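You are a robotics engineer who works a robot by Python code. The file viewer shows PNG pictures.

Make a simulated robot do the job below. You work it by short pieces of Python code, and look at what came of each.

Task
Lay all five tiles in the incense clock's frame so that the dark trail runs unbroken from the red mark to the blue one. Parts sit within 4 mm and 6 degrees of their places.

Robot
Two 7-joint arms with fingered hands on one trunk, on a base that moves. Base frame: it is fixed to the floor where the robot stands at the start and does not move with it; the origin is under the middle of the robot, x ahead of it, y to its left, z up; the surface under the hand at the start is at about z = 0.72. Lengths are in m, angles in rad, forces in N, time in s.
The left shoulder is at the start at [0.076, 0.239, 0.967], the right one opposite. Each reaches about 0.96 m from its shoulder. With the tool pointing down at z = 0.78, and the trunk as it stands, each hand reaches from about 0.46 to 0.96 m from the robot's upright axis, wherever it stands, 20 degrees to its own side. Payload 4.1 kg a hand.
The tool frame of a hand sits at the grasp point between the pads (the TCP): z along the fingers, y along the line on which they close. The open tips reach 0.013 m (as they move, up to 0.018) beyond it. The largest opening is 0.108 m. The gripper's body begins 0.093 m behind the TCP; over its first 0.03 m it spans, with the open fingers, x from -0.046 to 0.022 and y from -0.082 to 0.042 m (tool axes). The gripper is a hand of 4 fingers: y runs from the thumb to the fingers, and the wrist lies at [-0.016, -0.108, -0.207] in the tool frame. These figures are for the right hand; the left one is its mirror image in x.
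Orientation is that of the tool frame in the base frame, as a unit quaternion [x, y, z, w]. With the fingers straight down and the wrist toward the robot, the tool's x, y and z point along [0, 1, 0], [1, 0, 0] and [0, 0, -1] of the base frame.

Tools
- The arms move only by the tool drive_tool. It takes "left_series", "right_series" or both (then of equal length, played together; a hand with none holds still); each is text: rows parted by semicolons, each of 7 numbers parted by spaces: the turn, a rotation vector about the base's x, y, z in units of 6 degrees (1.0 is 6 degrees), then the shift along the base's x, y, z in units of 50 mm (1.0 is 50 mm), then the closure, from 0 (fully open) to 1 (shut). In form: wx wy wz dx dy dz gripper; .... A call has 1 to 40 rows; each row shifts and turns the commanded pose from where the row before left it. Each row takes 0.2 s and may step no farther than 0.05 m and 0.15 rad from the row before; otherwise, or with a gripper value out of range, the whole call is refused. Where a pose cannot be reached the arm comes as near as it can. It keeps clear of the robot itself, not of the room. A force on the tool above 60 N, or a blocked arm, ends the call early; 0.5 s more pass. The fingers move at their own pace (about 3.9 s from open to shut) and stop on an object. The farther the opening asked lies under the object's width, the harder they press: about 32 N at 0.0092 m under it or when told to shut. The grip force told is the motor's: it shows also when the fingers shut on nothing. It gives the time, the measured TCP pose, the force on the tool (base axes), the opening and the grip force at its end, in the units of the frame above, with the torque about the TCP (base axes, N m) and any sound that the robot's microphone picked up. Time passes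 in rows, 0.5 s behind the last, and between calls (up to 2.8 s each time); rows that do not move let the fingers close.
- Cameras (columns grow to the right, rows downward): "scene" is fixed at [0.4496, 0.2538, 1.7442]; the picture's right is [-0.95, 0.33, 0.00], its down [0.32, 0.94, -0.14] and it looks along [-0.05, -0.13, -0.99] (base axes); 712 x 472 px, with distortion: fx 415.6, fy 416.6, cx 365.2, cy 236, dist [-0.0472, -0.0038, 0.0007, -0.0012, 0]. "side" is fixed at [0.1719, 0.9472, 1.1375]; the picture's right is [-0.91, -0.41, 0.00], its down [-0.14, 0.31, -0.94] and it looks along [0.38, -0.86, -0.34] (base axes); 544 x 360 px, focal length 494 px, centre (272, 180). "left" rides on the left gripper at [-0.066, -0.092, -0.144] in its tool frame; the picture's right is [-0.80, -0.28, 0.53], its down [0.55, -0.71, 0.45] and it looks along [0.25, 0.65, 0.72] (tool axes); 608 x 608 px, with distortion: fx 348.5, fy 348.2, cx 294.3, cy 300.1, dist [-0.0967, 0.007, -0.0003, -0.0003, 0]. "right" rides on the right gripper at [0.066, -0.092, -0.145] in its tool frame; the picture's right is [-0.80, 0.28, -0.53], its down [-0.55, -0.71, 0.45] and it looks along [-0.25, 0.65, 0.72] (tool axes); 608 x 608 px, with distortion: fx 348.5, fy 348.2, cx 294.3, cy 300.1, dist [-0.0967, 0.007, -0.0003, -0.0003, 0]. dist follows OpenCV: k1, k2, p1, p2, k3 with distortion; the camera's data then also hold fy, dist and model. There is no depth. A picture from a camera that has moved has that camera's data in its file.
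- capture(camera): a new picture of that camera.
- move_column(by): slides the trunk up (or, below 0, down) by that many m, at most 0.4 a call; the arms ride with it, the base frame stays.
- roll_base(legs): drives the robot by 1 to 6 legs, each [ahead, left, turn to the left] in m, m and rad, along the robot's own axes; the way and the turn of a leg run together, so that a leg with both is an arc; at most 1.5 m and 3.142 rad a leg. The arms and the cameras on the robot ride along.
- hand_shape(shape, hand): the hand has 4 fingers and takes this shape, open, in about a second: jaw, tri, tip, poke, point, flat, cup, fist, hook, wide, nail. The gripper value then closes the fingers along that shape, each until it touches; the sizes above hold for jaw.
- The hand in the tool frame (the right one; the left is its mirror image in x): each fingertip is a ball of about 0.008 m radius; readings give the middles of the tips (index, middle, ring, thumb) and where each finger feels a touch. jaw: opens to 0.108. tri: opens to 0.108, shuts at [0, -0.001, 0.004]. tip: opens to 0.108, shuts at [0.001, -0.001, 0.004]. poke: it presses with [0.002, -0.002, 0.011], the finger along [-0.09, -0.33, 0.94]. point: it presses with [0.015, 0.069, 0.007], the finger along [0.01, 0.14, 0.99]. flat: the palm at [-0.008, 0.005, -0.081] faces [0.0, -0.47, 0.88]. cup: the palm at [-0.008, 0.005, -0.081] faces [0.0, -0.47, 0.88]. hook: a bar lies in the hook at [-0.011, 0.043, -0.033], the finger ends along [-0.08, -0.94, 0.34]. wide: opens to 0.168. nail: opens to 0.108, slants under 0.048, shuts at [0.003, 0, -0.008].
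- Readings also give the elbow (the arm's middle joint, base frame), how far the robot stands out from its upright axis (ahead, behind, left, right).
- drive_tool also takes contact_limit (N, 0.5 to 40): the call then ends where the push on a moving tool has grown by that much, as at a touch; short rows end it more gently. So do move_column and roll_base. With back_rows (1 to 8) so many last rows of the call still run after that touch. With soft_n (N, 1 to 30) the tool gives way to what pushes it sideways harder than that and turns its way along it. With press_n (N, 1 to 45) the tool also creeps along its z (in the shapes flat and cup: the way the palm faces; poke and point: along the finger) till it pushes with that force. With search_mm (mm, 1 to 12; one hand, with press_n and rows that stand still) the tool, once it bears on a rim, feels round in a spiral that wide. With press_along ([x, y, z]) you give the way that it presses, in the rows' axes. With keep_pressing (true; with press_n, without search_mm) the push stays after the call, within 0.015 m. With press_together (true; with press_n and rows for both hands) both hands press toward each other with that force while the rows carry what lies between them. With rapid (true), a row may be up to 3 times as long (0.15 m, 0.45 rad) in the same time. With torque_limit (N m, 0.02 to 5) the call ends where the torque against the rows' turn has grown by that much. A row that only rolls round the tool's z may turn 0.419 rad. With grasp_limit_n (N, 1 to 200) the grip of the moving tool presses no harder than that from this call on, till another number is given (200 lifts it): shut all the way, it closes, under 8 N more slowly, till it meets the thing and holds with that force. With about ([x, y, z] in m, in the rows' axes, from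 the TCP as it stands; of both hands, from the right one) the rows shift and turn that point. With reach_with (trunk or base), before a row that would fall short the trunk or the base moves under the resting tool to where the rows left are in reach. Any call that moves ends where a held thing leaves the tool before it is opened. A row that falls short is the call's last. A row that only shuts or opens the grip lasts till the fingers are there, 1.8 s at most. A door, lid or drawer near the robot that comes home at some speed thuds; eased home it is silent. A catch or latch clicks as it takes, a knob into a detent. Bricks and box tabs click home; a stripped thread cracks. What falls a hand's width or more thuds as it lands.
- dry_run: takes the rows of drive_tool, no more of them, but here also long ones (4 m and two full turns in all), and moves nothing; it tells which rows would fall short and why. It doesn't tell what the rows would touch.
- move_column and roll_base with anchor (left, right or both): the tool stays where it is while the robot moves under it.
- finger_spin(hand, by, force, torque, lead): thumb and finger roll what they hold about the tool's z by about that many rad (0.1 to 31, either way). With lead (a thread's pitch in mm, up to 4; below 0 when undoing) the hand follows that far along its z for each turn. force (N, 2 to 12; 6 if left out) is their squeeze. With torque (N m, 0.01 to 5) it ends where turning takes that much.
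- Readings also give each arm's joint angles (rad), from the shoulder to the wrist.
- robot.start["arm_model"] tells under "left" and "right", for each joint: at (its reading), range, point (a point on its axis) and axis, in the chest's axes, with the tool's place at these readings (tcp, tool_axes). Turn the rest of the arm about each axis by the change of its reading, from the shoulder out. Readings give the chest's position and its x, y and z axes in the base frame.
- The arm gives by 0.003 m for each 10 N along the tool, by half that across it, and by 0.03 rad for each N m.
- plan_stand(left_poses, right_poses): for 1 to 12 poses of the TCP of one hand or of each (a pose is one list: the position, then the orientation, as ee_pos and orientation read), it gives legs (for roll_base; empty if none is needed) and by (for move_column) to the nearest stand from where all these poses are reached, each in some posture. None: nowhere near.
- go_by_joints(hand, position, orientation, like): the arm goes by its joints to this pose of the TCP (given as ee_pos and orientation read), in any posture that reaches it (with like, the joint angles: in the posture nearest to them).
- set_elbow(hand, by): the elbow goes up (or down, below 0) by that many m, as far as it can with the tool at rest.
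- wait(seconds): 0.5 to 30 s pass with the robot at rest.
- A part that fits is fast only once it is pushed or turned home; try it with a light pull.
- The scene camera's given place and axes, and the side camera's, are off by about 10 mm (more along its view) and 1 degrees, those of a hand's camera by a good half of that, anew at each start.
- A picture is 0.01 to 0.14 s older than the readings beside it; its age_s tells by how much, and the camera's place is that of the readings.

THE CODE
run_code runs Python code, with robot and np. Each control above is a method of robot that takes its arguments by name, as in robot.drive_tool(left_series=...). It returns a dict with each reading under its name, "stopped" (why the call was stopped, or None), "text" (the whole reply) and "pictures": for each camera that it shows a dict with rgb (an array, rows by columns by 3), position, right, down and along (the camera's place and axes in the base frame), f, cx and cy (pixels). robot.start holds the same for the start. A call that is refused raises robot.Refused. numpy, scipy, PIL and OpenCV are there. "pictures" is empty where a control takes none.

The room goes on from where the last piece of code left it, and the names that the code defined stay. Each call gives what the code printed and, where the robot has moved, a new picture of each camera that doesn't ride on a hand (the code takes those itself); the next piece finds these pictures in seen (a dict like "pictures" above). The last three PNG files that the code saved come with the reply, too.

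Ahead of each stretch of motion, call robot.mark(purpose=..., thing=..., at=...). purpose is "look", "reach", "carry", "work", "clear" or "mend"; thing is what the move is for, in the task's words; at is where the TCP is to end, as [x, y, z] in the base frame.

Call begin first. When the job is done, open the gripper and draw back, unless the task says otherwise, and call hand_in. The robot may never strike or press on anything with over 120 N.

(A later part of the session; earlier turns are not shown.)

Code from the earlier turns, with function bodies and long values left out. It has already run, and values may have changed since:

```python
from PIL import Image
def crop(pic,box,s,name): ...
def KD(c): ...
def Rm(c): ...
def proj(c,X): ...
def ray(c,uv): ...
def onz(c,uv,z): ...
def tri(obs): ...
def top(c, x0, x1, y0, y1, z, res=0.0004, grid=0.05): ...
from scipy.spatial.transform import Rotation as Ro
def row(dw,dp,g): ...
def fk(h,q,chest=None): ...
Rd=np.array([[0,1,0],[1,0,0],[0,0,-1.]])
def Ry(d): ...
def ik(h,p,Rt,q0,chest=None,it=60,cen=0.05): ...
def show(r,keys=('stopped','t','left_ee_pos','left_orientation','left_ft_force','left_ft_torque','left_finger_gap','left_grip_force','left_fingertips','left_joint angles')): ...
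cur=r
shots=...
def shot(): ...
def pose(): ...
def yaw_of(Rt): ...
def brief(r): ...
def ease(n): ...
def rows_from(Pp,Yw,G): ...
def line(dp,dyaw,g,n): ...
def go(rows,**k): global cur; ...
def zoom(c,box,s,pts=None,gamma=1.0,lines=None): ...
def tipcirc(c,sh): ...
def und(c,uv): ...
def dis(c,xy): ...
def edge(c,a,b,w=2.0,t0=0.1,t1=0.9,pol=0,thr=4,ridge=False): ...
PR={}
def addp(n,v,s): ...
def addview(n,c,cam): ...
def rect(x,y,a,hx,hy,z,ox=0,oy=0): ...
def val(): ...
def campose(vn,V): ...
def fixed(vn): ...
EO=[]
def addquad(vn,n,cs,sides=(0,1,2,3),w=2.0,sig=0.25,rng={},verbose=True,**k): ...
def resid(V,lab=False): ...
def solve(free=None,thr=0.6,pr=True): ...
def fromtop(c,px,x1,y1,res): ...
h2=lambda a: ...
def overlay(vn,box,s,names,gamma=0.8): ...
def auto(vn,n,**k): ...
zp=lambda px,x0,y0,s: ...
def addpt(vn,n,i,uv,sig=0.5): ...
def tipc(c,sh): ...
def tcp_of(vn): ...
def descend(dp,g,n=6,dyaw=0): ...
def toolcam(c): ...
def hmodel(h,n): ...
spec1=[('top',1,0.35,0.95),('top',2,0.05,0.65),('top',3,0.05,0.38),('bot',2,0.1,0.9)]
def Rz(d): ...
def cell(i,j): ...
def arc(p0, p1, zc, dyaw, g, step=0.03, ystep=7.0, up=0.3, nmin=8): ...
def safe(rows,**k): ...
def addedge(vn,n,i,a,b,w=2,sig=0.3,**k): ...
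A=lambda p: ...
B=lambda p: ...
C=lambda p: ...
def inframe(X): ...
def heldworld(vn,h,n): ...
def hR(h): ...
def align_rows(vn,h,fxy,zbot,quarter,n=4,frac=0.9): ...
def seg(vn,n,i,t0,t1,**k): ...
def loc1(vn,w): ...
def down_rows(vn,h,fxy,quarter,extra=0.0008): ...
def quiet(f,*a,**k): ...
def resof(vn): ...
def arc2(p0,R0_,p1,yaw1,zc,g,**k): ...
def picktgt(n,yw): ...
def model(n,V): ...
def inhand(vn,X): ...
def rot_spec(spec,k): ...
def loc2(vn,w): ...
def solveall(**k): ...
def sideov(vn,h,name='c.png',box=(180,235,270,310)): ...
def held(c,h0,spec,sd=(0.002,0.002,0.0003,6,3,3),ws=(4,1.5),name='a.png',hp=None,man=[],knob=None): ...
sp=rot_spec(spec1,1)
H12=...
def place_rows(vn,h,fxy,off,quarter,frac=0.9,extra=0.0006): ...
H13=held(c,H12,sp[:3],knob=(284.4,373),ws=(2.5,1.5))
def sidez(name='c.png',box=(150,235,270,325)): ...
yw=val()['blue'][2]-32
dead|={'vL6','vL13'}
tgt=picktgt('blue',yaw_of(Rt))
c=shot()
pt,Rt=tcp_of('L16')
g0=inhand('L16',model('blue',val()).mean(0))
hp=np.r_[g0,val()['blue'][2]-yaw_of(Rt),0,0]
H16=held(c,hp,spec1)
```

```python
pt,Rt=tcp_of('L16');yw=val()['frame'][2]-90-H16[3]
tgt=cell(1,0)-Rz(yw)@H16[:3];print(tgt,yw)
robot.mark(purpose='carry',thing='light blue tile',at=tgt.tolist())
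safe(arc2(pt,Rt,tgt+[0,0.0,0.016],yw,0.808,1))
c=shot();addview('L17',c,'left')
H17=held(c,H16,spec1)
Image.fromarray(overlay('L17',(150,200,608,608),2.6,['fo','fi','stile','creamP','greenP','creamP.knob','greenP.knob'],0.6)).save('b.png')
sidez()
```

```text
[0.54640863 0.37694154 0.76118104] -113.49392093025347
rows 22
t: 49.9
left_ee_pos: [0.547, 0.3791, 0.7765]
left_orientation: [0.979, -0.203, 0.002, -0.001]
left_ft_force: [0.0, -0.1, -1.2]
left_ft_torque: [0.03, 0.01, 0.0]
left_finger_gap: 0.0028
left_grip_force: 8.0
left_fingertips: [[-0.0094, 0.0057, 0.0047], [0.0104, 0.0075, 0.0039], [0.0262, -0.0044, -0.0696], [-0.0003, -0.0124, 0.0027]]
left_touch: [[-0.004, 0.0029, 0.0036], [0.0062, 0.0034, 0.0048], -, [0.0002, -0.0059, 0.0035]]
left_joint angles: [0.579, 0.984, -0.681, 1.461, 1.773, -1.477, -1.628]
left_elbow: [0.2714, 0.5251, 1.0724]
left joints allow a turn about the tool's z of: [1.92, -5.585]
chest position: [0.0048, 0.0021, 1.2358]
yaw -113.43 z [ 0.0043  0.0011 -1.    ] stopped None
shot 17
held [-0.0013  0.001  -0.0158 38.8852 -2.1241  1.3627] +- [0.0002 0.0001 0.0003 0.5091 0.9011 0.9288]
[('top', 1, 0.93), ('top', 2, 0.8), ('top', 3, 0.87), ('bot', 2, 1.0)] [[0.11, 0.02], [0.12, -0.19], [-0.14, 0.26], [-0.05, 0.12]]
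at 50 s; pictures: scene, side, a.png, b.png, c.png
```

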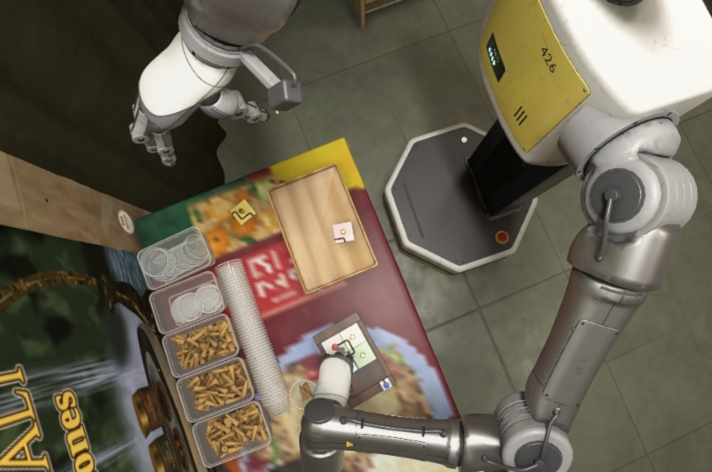

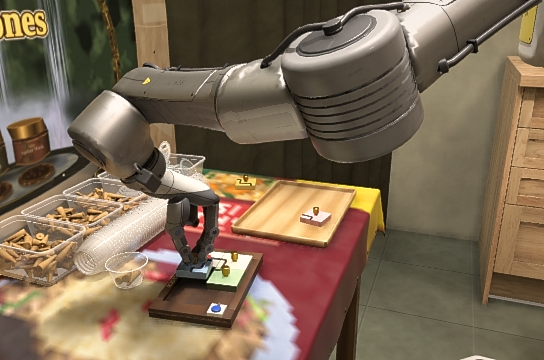

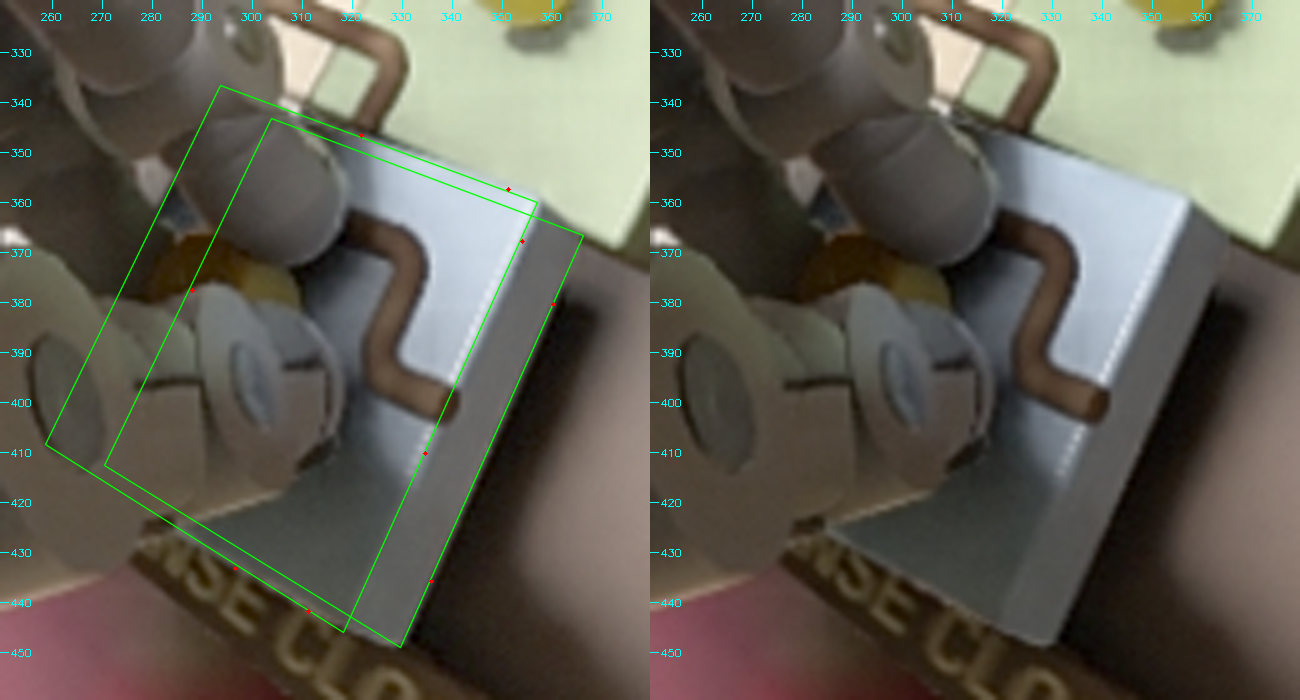

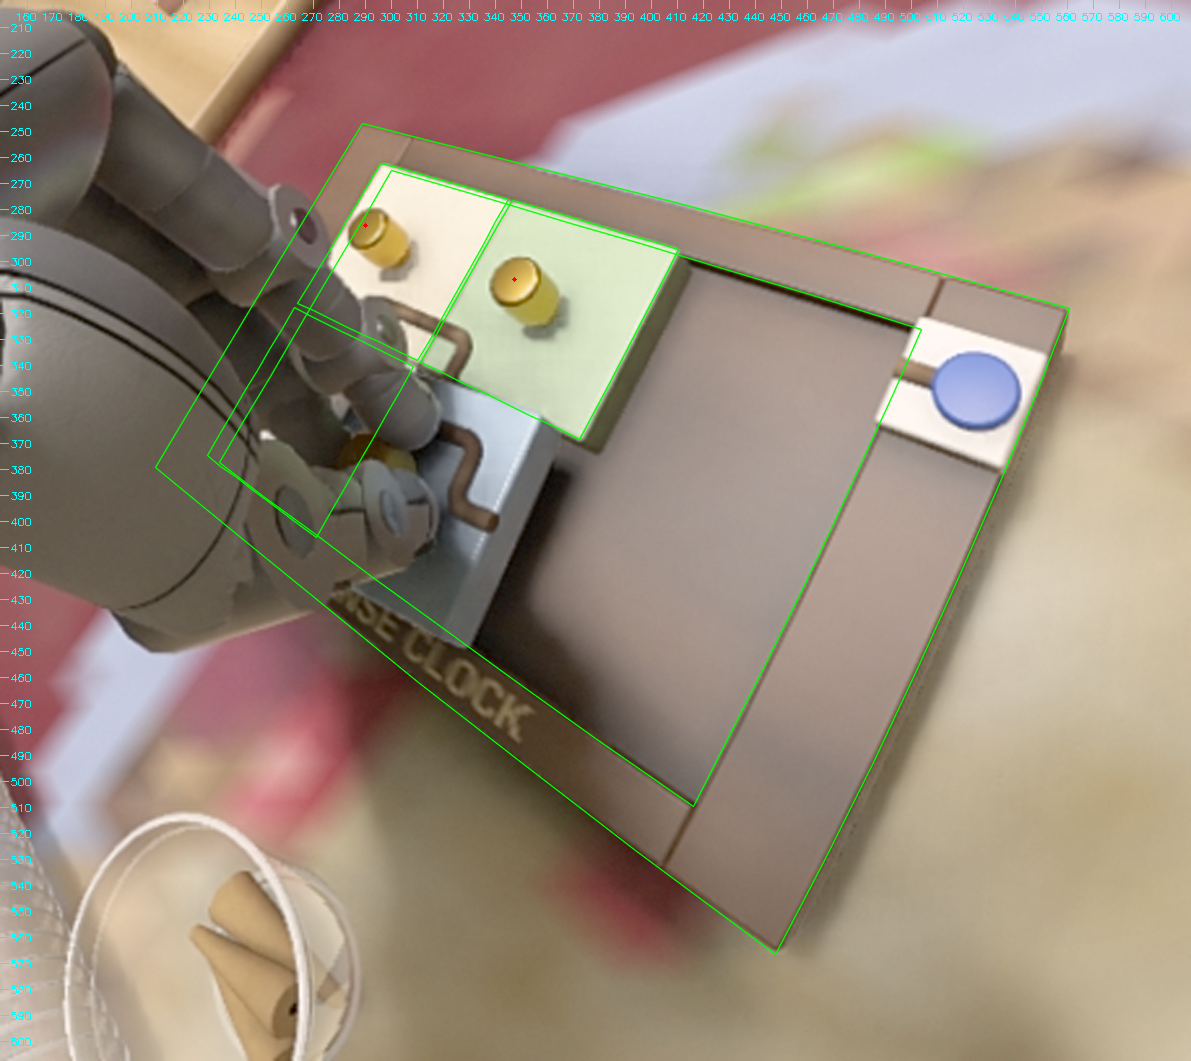

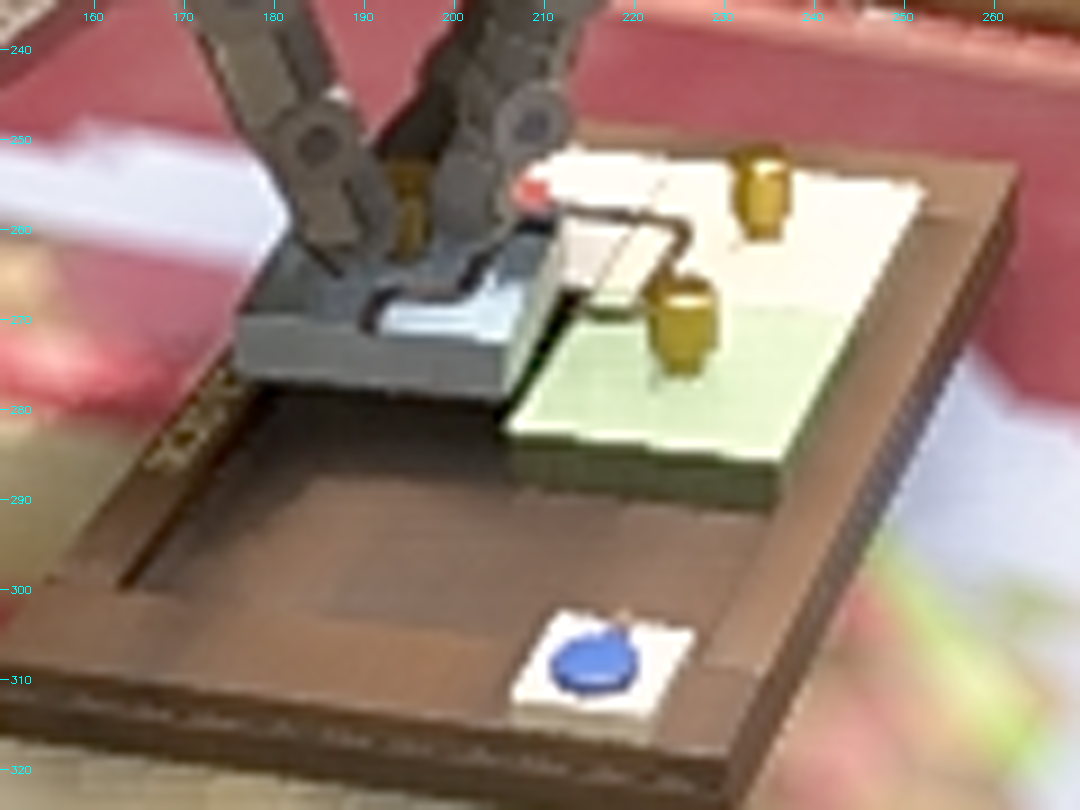

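```python
def loc3(vn,w):
    seg(vn,'creamP',2,0.08,0.92,w=w);seg(vn,'greenP',2,0.08,0.92,w=w);seg(vn,'greenP',3,0.08,0.92,w=w);seg(vn,'greenP.bot',3,0.15,0.92,w=w)
    seg(vn,'creamP',1,0.72,0.95,w=w,sig=0.5)
    seg(vn,'fo',2,0.4,0.97,w=w,thr=2,sig=0.4,pol=-1);seg(vn,'fo',3,0.35,0.97,w=w,sig=0.5,pol=-1);seg(vn,'fo',0,0.01,0.2,w=w,sig=0.5,thr=1.5)
    seg(vn,'fi',3,0.3,0.95,ridge=True,w=w,sig=0.4)
    solve(['v'+vn])
quiet(loc3,'L17',4);quiet(loc3,'L17',1.5)
solveall(thr=0.9,pr=False);resof('L17');V=val();print({k:V[k].round(4) for k in ['s','zs','zr','th','kh','frame','fi','left','bias_left']})
g0=inhand('L16',model('blue',val()).mean(0));print(g0)
H17=held(shots[17]['pic'],H17,spec1,hp=np.r_[-0.001,0.001,g0[2]+0.0003,38,0,0],knob=(288.5,376.5))
pt,Rt=tcp_of('L17');print(pt,yaw_of(Rt))
print('held bottom',inframe(heldworld('L17',H17,'bot')).round(4));print(inframe(model('greenP',val())).round(4))
Image.fromarray(overlay('L17',(270,230,580,580),3.4,['fo','fi','greenP','creamP','creamP.knob','greenP.knob'],0.5)).save('b.png')
sideov('L17',H17,box=(160,235,250,310))
```

```text
cost 129.7138604953931 574
  res ('L5', 'fo', 1) [1.68 0.02]
  res ('L5', 'fi', 0) [ 0.36 -1.62]
  res ('L17', 'fo', 0) [-0.91  0.21]
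  res ('D', 'green.bot', 'p0') [-0.03 -1.01]
  res ('tip', '', 0) [ 0.79 -1.26]
  res ('tip', '', 0) [-1.81 -0.06]
[('creamP', 2, [-0.1, -0.1]), ('greenP', 2, [0.0, -0.1]), ('greenP', 3, [-0.2, -0.0]), ('greenP.bot', 3, [-0.1, 0.0]), ('creamP', 1, [0.1, 0.1]), ('fo', 2, [-0.0, 0.0]), ('fo', 3, [0.4, -0.2]), ('fo', 0, [-0.9, 0.2]), ('fi', 3, [0.2, 0.0])]
{'s': array([0.0462]), 'zs': array([0.7453]), 'zr': array([0.739]), 'th': array([0.0111]), 'kh': array([0.0155]), 'frame': array([ 0.5239,  0.3735, 10.9984]), 'fi': array([0.0479, 0.0721]), 'left': array([ 0.0011, -0.0014,  0.0034, -0.0031,  0.0026,  0.0002]), 'bias_left': array([0.3191])}
[ 0.00034776  0.00131363 -0.01598752]
held [-0.0015  0.0009 -0.0156 39.3502 -1.1232  2.3251] +- [0.0002 0.0001 0.0003 0.4385 0.7316 0.7497]
[('top', 1, 0.95), ('top', 2, 0.8), ('top', 3, 0.87), ('bot', 2, 1.0)] [[0.27, -0.14], [0.0, -0.11], [0.0, 0.29], [-0.18, 0.27], [0.17, -0.29]]
[0.54757262 0.37683593 0.77653762] -113.48160885191362
held bottom [[ 0.0506 -0.0211  0.7493]
 [ 0.0046 -0.025   0.7486]
 [ 0.0006  0.021   0.7505]
 [ 0.0467  0.0249  0.7512]]
[[-0.0007  0.0223  0.7453]
 [-0.0007 -0.0239  0.7453]
 [-0.0469 -0.0239  0.7453]
 [-0.0469  0.0223  0.7453]]
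at 50 s; pictures: a.png, b.png, c.png
```

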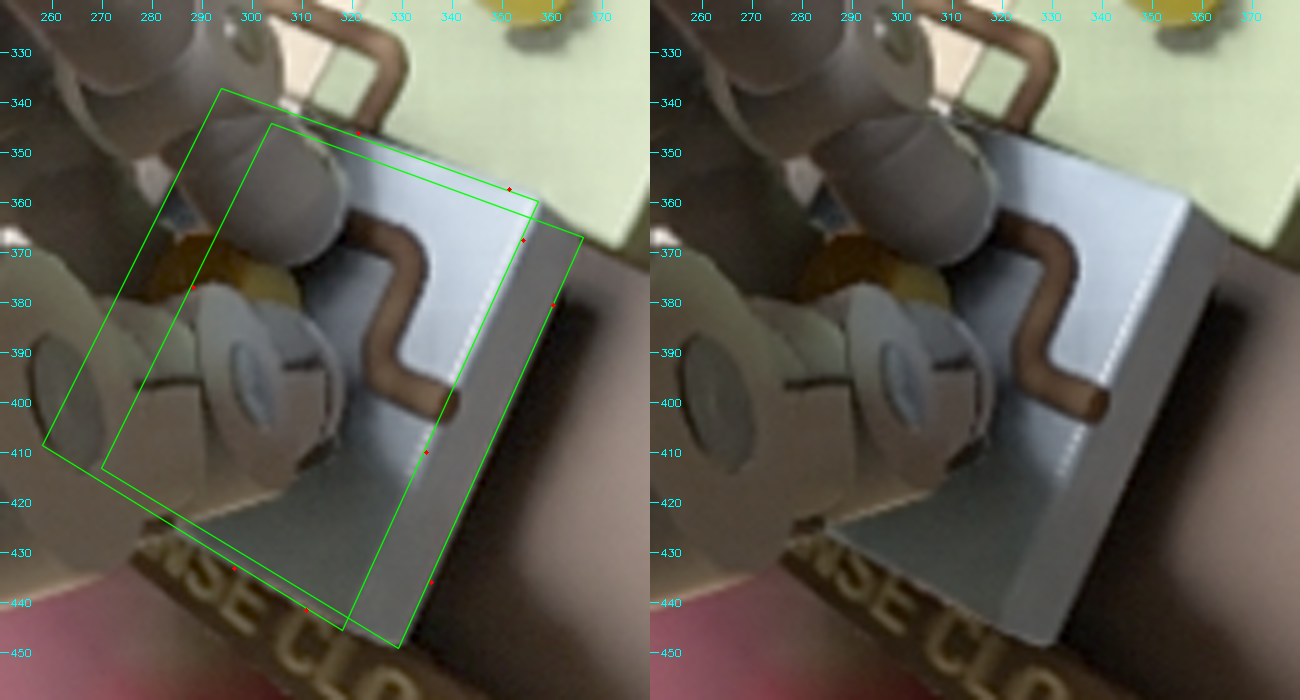

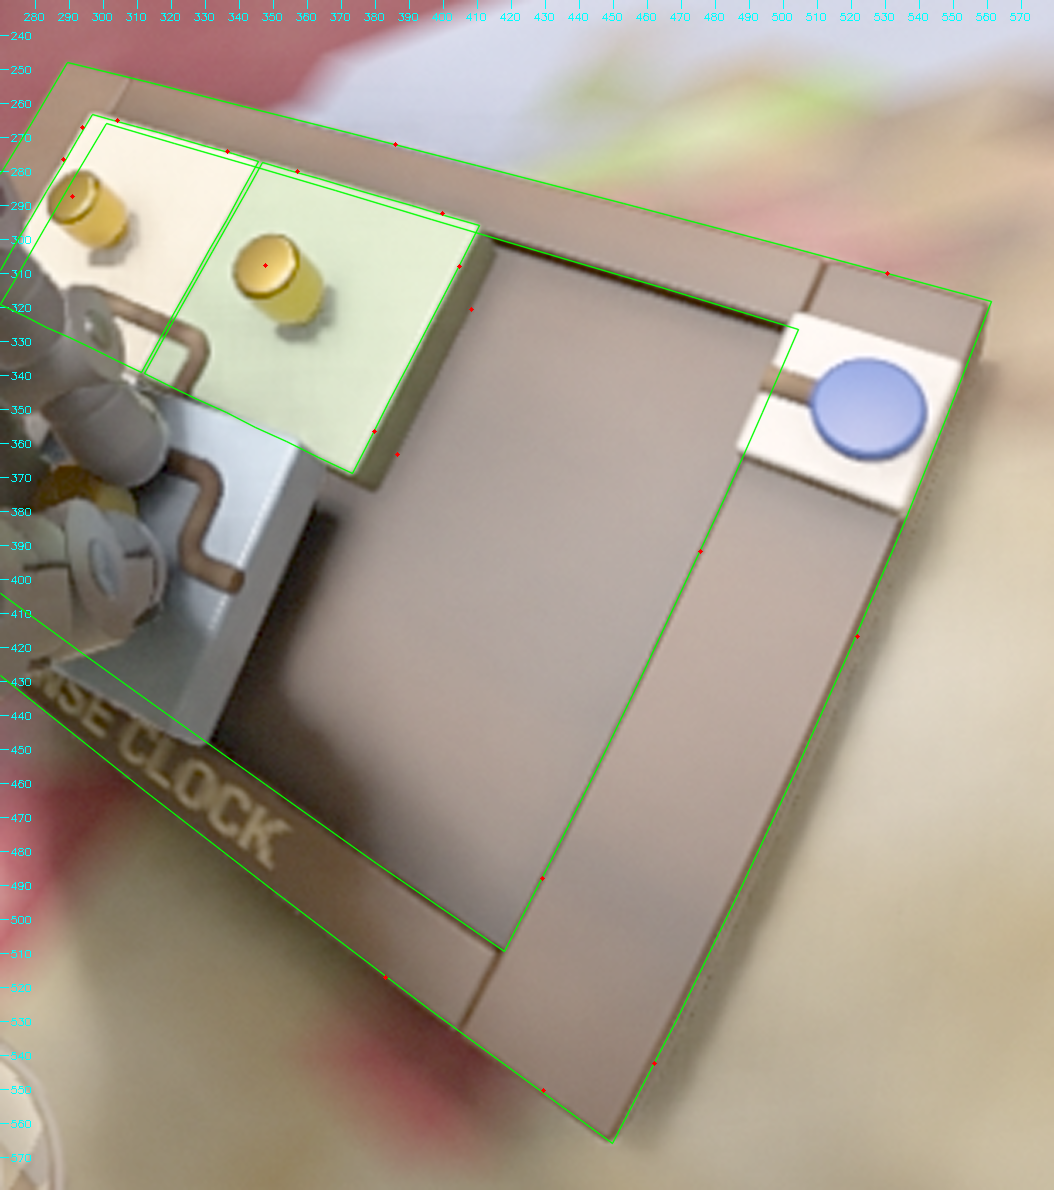

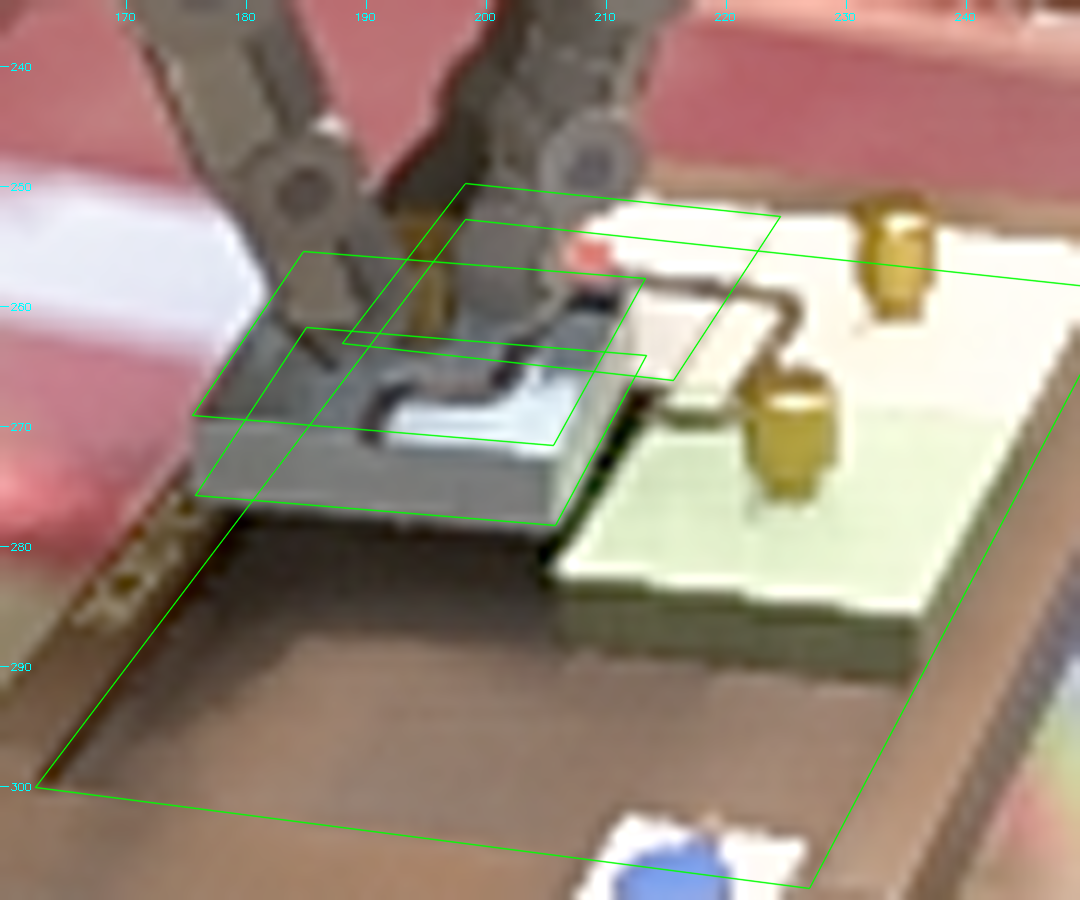

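```python
rows,p1=align_rows('L17',H17,(0.0238,0.0014),0.7472,-90,2)
go(rows);c=shot();addview('L18',c,'left');PR['vL18'][0]=PR['vL17'][0].copy()
quiet(loc3,'L18',4);quiet(loc3,'L18',1.5);resof('L18')
H18=held(c,H17,spec1,hp=np.r_[-0.001,0.001,g0[2]+0.0003,38,0,0],knob=(288.5,376.5),ws=(2,1.2))
pt,Rt=tcp_of('L18');print(pt,p1,yaw_of(Rt))
print('held bottom',inframe(heldworld('L18',H18,'bot')).round(4));print('held bottom old',inframe(heldworld('L18',H17,'bot')).round(4))
sidez()
```

```text
dp [-0.002   0.0023 -0.0026] w deg [-2.3   0.26 -4.88]
t: 50.8
left_ee_pos: [0.546, 0.3801, 0.7722]
left_orientation: [0.97, -0.243, 0.005, 0.022]
left_ft_force: [-0.3, 0.4, 0.0]
left_ft_torque: [0.0, 0.0, 0.01]
left_finger_gap: 0.0035
left_grip_force: 8.2
left_fingertips: [[-0.0094, 0.0057, 0.0047], [0.0104, 0.0075, 0.0039], [0.0262, -0.0044, -0.0696], [-0.0003, -0.0124, 0.0027]]
left_touch: [[-0.0046, 0.0031, 0.0046], [0.0063, 0.0029, 0.0043], -, [-0.0002, -0.0052, 0.0034]]
left_joint angles: [0.593, 0.965, -0.679, 1.405, 1.805, -1.538, -1.738]
left_elbow: [0.2787, 0.5214, 1.0713]
left joints allow a turn about the tool's z of: [1.745, -5.76]
chest position: [0.0049, 0.002, 1.2358]
yaw -118.13 z [-0.001  -0.0451 -0.999 ] stopped None
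shot 18
[('creamP', 2, [0.1, -0.0]), ('greenP', 2, [0.0, -0.2]), ('greenP', 3, [-0.1, 0.0]), ('greenP.bot', 3, [-0.2, 0.0]), ('creamP', 1, [0.5, 0.3]), ('fo', 2, [0.0, -0.3]), ('fo', 3, [0.1, -0.1]), ('fo', 0, [-1.1, 0.3]), ('fi', 3, [0.3, 0.2])]
held [-0.0016  0.001  -0.0157 39.8671 -0.9143  3.8347] +- [0.0002 0.0001 0.0003 0.4146 0.7022 0.7442]
[('top', 1, 0.87), ('top', 2, 0.82), ('top', 3, 1.0), ('bot', 2, 1.0)] [[0.08, -0.06], [0.0, -0.18], [0.02, 0.11], [-0.07, 0.19], [0.21, -0.12]]
[0.54554016 0.37917329 0.77399885] [0.5455353  0.3791273  0.77388912] -118.21631866529682
held bottom [[ 0.0475 -0.0212  0.7472]
 [ 0.0013 -0.0217  0.7463]
 [ 0.0008  0.0245  0.7472]
 [ 0.047   0.025   0.7481]]
held bottom old [[ 0.0469 -0.0217  0.7472]
 [ 0.0007 -0.0218  0.7473]
 [ 0.0006  0.0244  0.7474]
 [ 0.0468  0.0245  0.7473]]
at 51 s; pictures: scene, side, a.png, c.png
```

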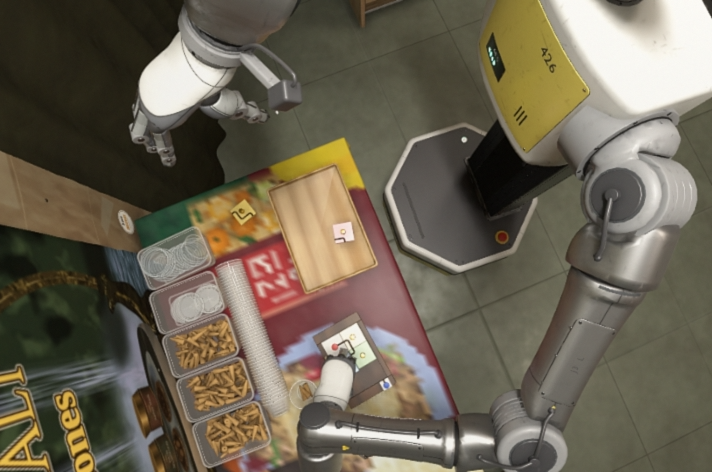

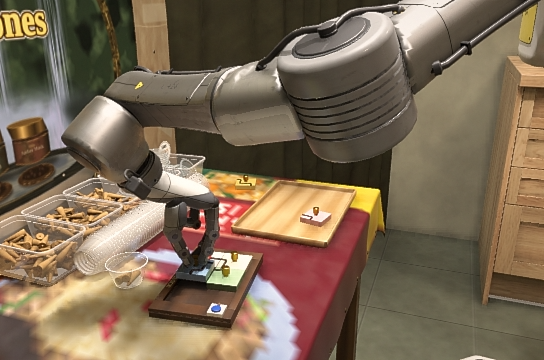

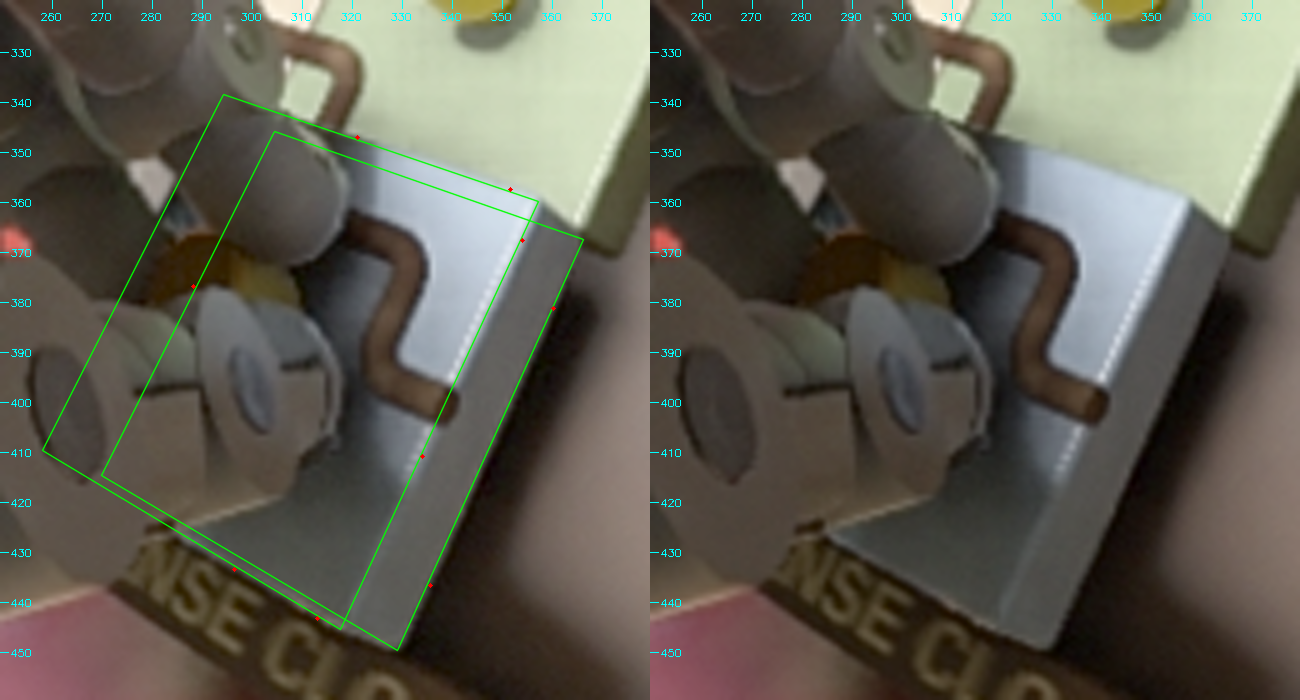

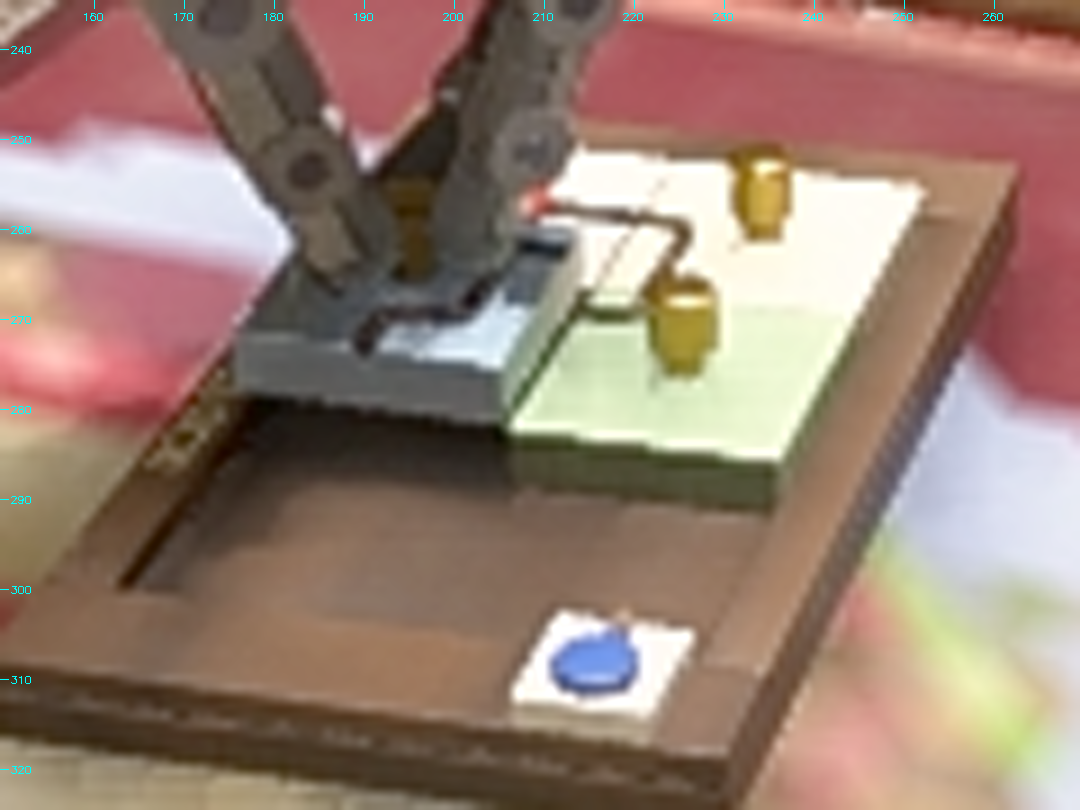

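```python
def path_rows(vn,h,W,quarter,wfrac=(0.5,0.5,0.7)):
    V=val();F=Rz(V['frame'][2]);pt,Rt=tcp_of(vn);RH=Rt@Rd.T;Rtile=RH@hR(h)
    w=Ro.from_matrix(Rz(V['frame'][2]+quarter)@Rtile.T).as_rotvec()*wfrac
    b=Ro.from_rotvec(w).as_matrix()@RH@hmodel(h,'bot').mean(0);zf=V['zs'][0]-V['th'][0]
    W=[pt]+[np.r_[V['frame'][:2],zf]+F@np.array(p)-b for p in W]
    print('total',(W[-1]-pt).round(4),np.rad2deg(w).round(2))
    return '; '.join(row(w if i<1 else [0,0,0],W[i+1]-W[i],1) for i in range(len(W)-1))
Hm=(H17+H18)/2
go(path_rows('L18',Hm,[(0.0243,0.0014,0.0115),(0.0243,0.0014,0.009),(0.0235,0.0014,0.0065),(0.0235,0.0014,0.003),(0.0238,-0.0002,0.0015),(0.0238,-0.0002,-0.0002)],-90),contact_limit=4)
c=shot();addview('L19',c,'left');PR['vL19'][0]=PR['vL18'][0].copy()
quiet(loc3,'L19',4);quiet(loc3,'L19',1.5);resof('L19')
pt,Rt=tcp_of('L19');print(pt,yaw_of(Rt))
print('held bottom if unchanged',inframe(heldworld('L19',Hm,'bot')).round(4))
addp('blueP',[*cell(1,0)[:2],11],np.array([0.003,0.003,3]))
Image.fromarray(np.hstack([overlay('L19',(250,280,410,480),4,['fi','greenP','blueP','blueP.bot','blueP.knob'],0.6),zoom(c,(250,280,410,480),4,gamma=0.6)])).save('a.png')
sidez()
```

```text
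total [ 0.0003 -0.0015 -0.0132] [-0.36  0.19 -0.28]
t: 52.5
left_ee_pos: [0.5448, 0.3788, 0.7587]
left_orientation: [0.969, -0.245, 0.003, 0.022]
left_ft_force: [0.6, 0.1, -0.5]
left_ft_torque: [0.0, 0.02, -0.01]
left_finger_gap: 0.0039
left_grip_force: 7.8
left_fingertips: [[-0.0094, 0.0057, 0.0047], [0.0104, 0.0075, 0.0039], [0.0262, -0.0044, -0.0696], [-0.0003, -0.0124, 0.0027]]
left_touch: [[-0.0039, 0.0027, 0.0048], [0.0057, 0.0028, 0.0044], -, [0.0004, -0.0063, 0.0031]]
left_joint angles: [0.592, 0.942, -0.688, 1.374, 1.791, -1.532, -1.763]
left_elbow: [0.2797, 0.5147, 1.066]
left joints allow a turn about the tool's z of: [1.745, -5.76]
chest position: [0.0048, 0.002, 1.2359]
yaw -118.38 z [-0.005  -0.0441 -0.999 ] stopped None
shot 19
[('creamP', 2, [-0.2, -0.4]), ('greenP', 2, [0.2, 0.8]), ('greenP', 3, [-0.1, 0.3]), ('greenP.bot', 3, [-0.2, 0.3]), ('creamP', 1, [0.5, 0.2]), ('fo', 2, [-0.2, -0.2]), ('fo', 3, [0.0, -0.4]), ('fo', 0, [-0.7, 0.9]), ('fi', 3, [0.1, -0.0])]
[0.54516911 0.37731375 0.76091564] -118.49610467851569
held bottom if unchanged [[ 0.0463 -0.0234  0.7341]
 [ 0.0001 -0.0234  0.7338]
 [ 0.      0.0228  0.7342]
 [ 0.0462  0.0229  0.7345]]
at 52 s; pictures: scene, side, a.png, c.png
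```

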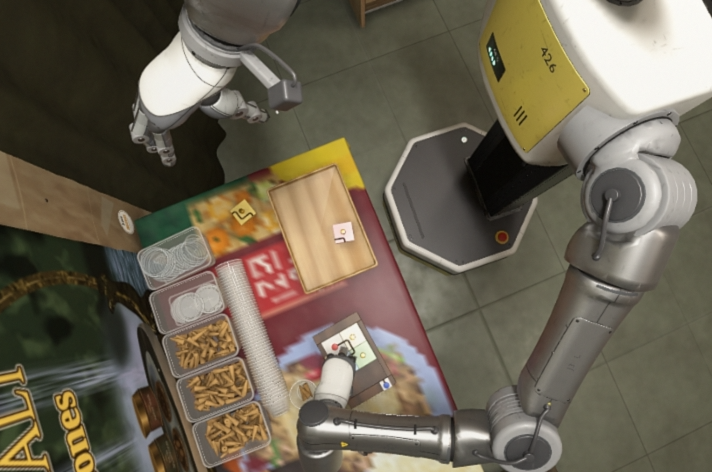

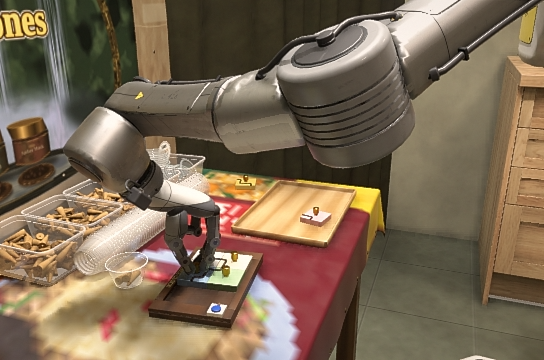

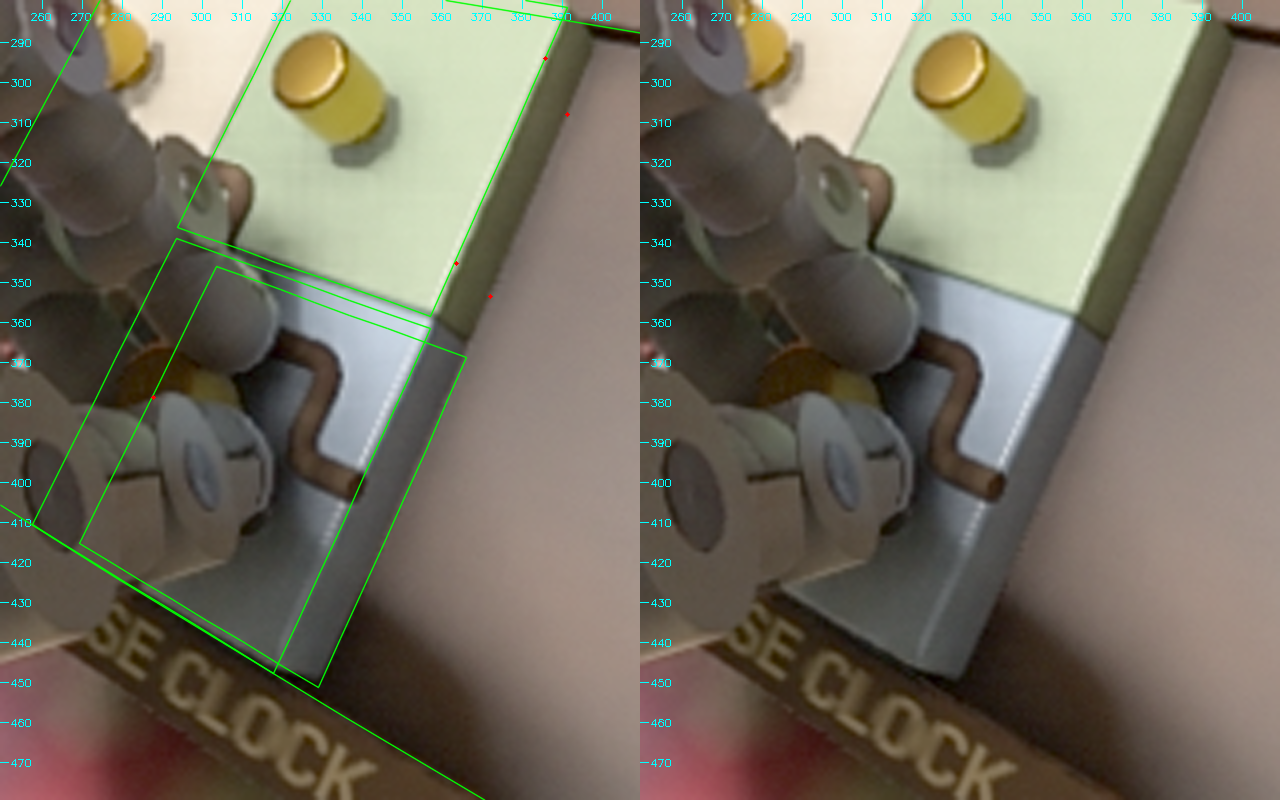

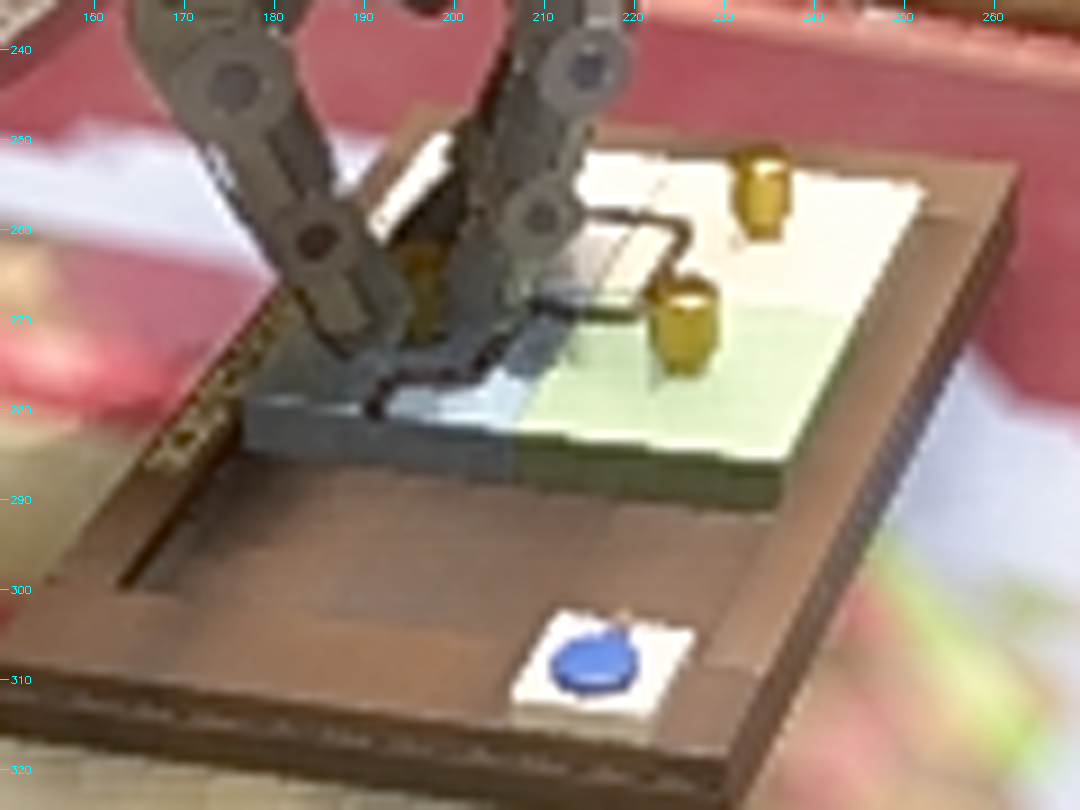

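```python
pt,Rt=tcp_of('L19');y0=yaw_of(Rt)
pk=np.r_[val()['pink'][:2],0.752];pl=cell(1,1)+[0,0,0.016];yk=np.r_[val()['yellow'][:2],0.75];yl=cell(-1,1)+[0,0,0.016];upv=np.array([0,0,0.05])
for ya,yb in [(-129,64),(-174,19),(-219,-26),(-39,-206)]:
    W=[(pt,y0),(pt+upv,y0),(pk+upv,ya),(pk,ya),(pk+upv,ya),((pk+pl)/2+upv,(ya+yb)/2),(pl+upv,yb),(pl,yb),(pl+upv,yb),((pl+yk)/2+upv,(yb-10)/2),(yk+upv,-10),(yk,-10),(yk+upv,-10),(yl+upv,-26),(yl,-26)]
    rows=rows_from([w[0] for w in W],[w[1] for w in W],[1]*len(W))
    print(ya,yb,robot.dry_run(left_series=rows)['text'].split('\n')[0])
    q=np.array(cur['left_joint angles']);ch=np.array(cur['chest position'])
    for i in range(1,8):
        for s in (0.33,0.66,1): q,e,mg,pts=ik('left',W[i-1][0]+s*(W[i][0]-W[i-1][0]),Ry(W[i-1][1]+s*(W[i][1]-W[i-1][1])),q,ch,it=14)
        if i in(3,5,7): print('   ',i,q.round(2),round(mg.min(),2),pts[3].round(2))
```

```text
-129 64 every row is in reach
    3 [ 0.79  0.71 -1.18  1.85  1.58 -1.17 -1.17] 0.66 [0.35 0.43 1.04]
    5 [ 0.22  1.04 -0.78  2.21  0.53 -0.93  0.54] 0.3 [0.16 0.55 1.03]
    7 [ 0.17  0.65 -0.48  1.83  0.01 -1.7   1.64] 0.3 [0.16 0.46 0.93]
-174 19 every row is in reach
    3 [ 1.09  0.57 -1.48  1.67  1.81 -1.4  -1.82] 0.61 [0.43 0.36 1.1 ]
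    5 [ 0.81  1.27 -1.34  2.08  1.49 -0.56 -0.52] 0.44 [0.27 0.57 1.18]
    7 [ 0.16  1.09 -0.76  1.94  0.23 -1.03  1.36] 0.58 [0.14 0.57 1.05]
-219 -26 every row is in reach
    3 [ 1.3   0.41 -1.77  1.68  1.77 -1.51 -2.33] 0.5 [0.46 0.28 1.15]
    5 [ 1.02  1.11 -1.4   1.82  2.03 -1.03 -1.51] 0.7 [0.34 0.52 1.18]
    7 [ 0.43  1.35 -1.15  1.85  0.67 -0.34  0.63] 0.67 [0.18 0.6  1.15]
-39 -206 every row is in reach
    3 [ 0.26  0.63 -1.01  2.14  0.21 -1.13  0.57] 0.38 [0.19 0.44 0.93]
    5 [ 0.84  1.08 -1.14  1.82  1.9  -1.18 -1.44] 0.69 [0.31 0.53 1.14]
    7 [ 1.12  0.96 -1.68  1.48  1.66 -1.56 -2.87] 0.13 [0.38 0.48 1.17]
at 52 s; pictures: scene, side
```

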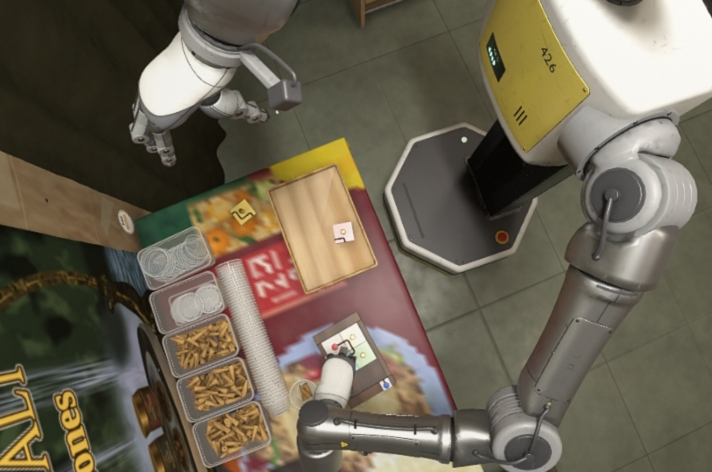

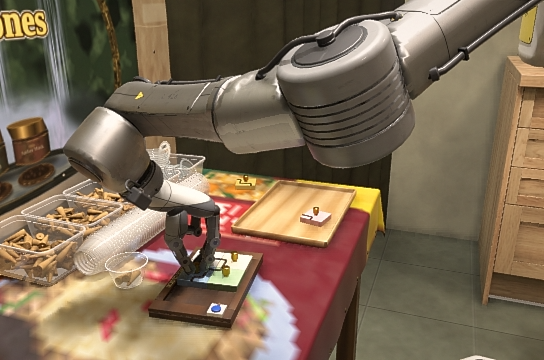

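```python
pt,Rt=tcp_of('L19')
robot.mark(purpose='clear',thing='light blue tile',at=pt.tolist())
go('0 0 0 0 0 0 0.76')
c=shot();addview('L20',c,'left');PR['vL20'][0]=PR['vL19'][0].copy()
Image.fromarray(overlay('L20',(220,250,420,470),5,['fi','greenP','blueP','blueP.knob'],0.6)).save('a.png')
yw=val()['pink'][2]-210;tgt=picktgt('pink',yw)
robot.mark(purpose='reach',thing='pink tile',at=tgt.tolist())
safe(arc2(pt,Rt,tgt+[0,0,0.025],yw,0.805,0.70,up=0.4))
c=shot();addview('L21',c,'left')
Image.fromarray(overlay('L21',(100,0,608,608),2,['pink','pink.knob','fo'],0.7)).save('b.png')
sidez()
```

```text
t: 53.9
left_ee_pos: [0.5446, 0.379, 0.7588]
left_orientation: [0.969, -0.244, 0.004, 0.022]
left_ft_force: [-0.3, -0.1, 0.6]
left_mean force: [0.47, -0.1, 0.13]
left_ft_torque: [0.01, 0.01, -0.02]
left_finger_gap: 0.0284
left_grip_force: 0.1
left_fingertips: [[-0.0086, 0.0199, 0.0043], [0.0092, 0.0209, 0.0038], [0.0277, -0.0074, -0.0615], [0.0012, -0.0221, 0.0026]]
left_joint angles: [0.592, 0.942, -0.688, 1.374, 1.791, -1.532, -1.761]
left_elbow: [0.2797, 0.5147, 1.066]
left joints allow a turn about the tool's z of: [1.745, -5.76]
chest position: [0.0047, 0.002, 1.2358]
yaw -118.27 z [-0.003  -0.0446 -0.999 ] stopped None
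shot 20
rows 22
t: 59.2
left_ee_pos: [0.4549, 0.0816, 0.7784]
left_orientation: [-0.435, 0.9, -0.001, -0.001]
left_ft_force: [1.0, -0.2, -0.4]
left_ft_torque: [0.02, 0.03, 0.0]
left_finger_gap: 0.034
left_grip_force: 0.0
left_fingertips: [[-0.0091, 0.0245, 0.0049], [0.0091, 0.0243, 0.0035], [0.0272, -0.0069, -0.0601], [0.0023, -0.0247, 0.0028]]
left_joint angles: [1.159, 0.466, -1.532, 1.763, 1.66, -1.723, -2.257]
left_elbow: [0.4406, 0.309, 1.1132]
left joints allow a turn about the tool's z of: [1.92, -4.887]
chest position: [0.0063, 0.0001, 1.2372]
yaw 141.59 z [-0.0009 -0.0027 -1.    ] stopped None
shot 21
at 59 s; pictures: scene, side, a.png, b.png, c.png
```

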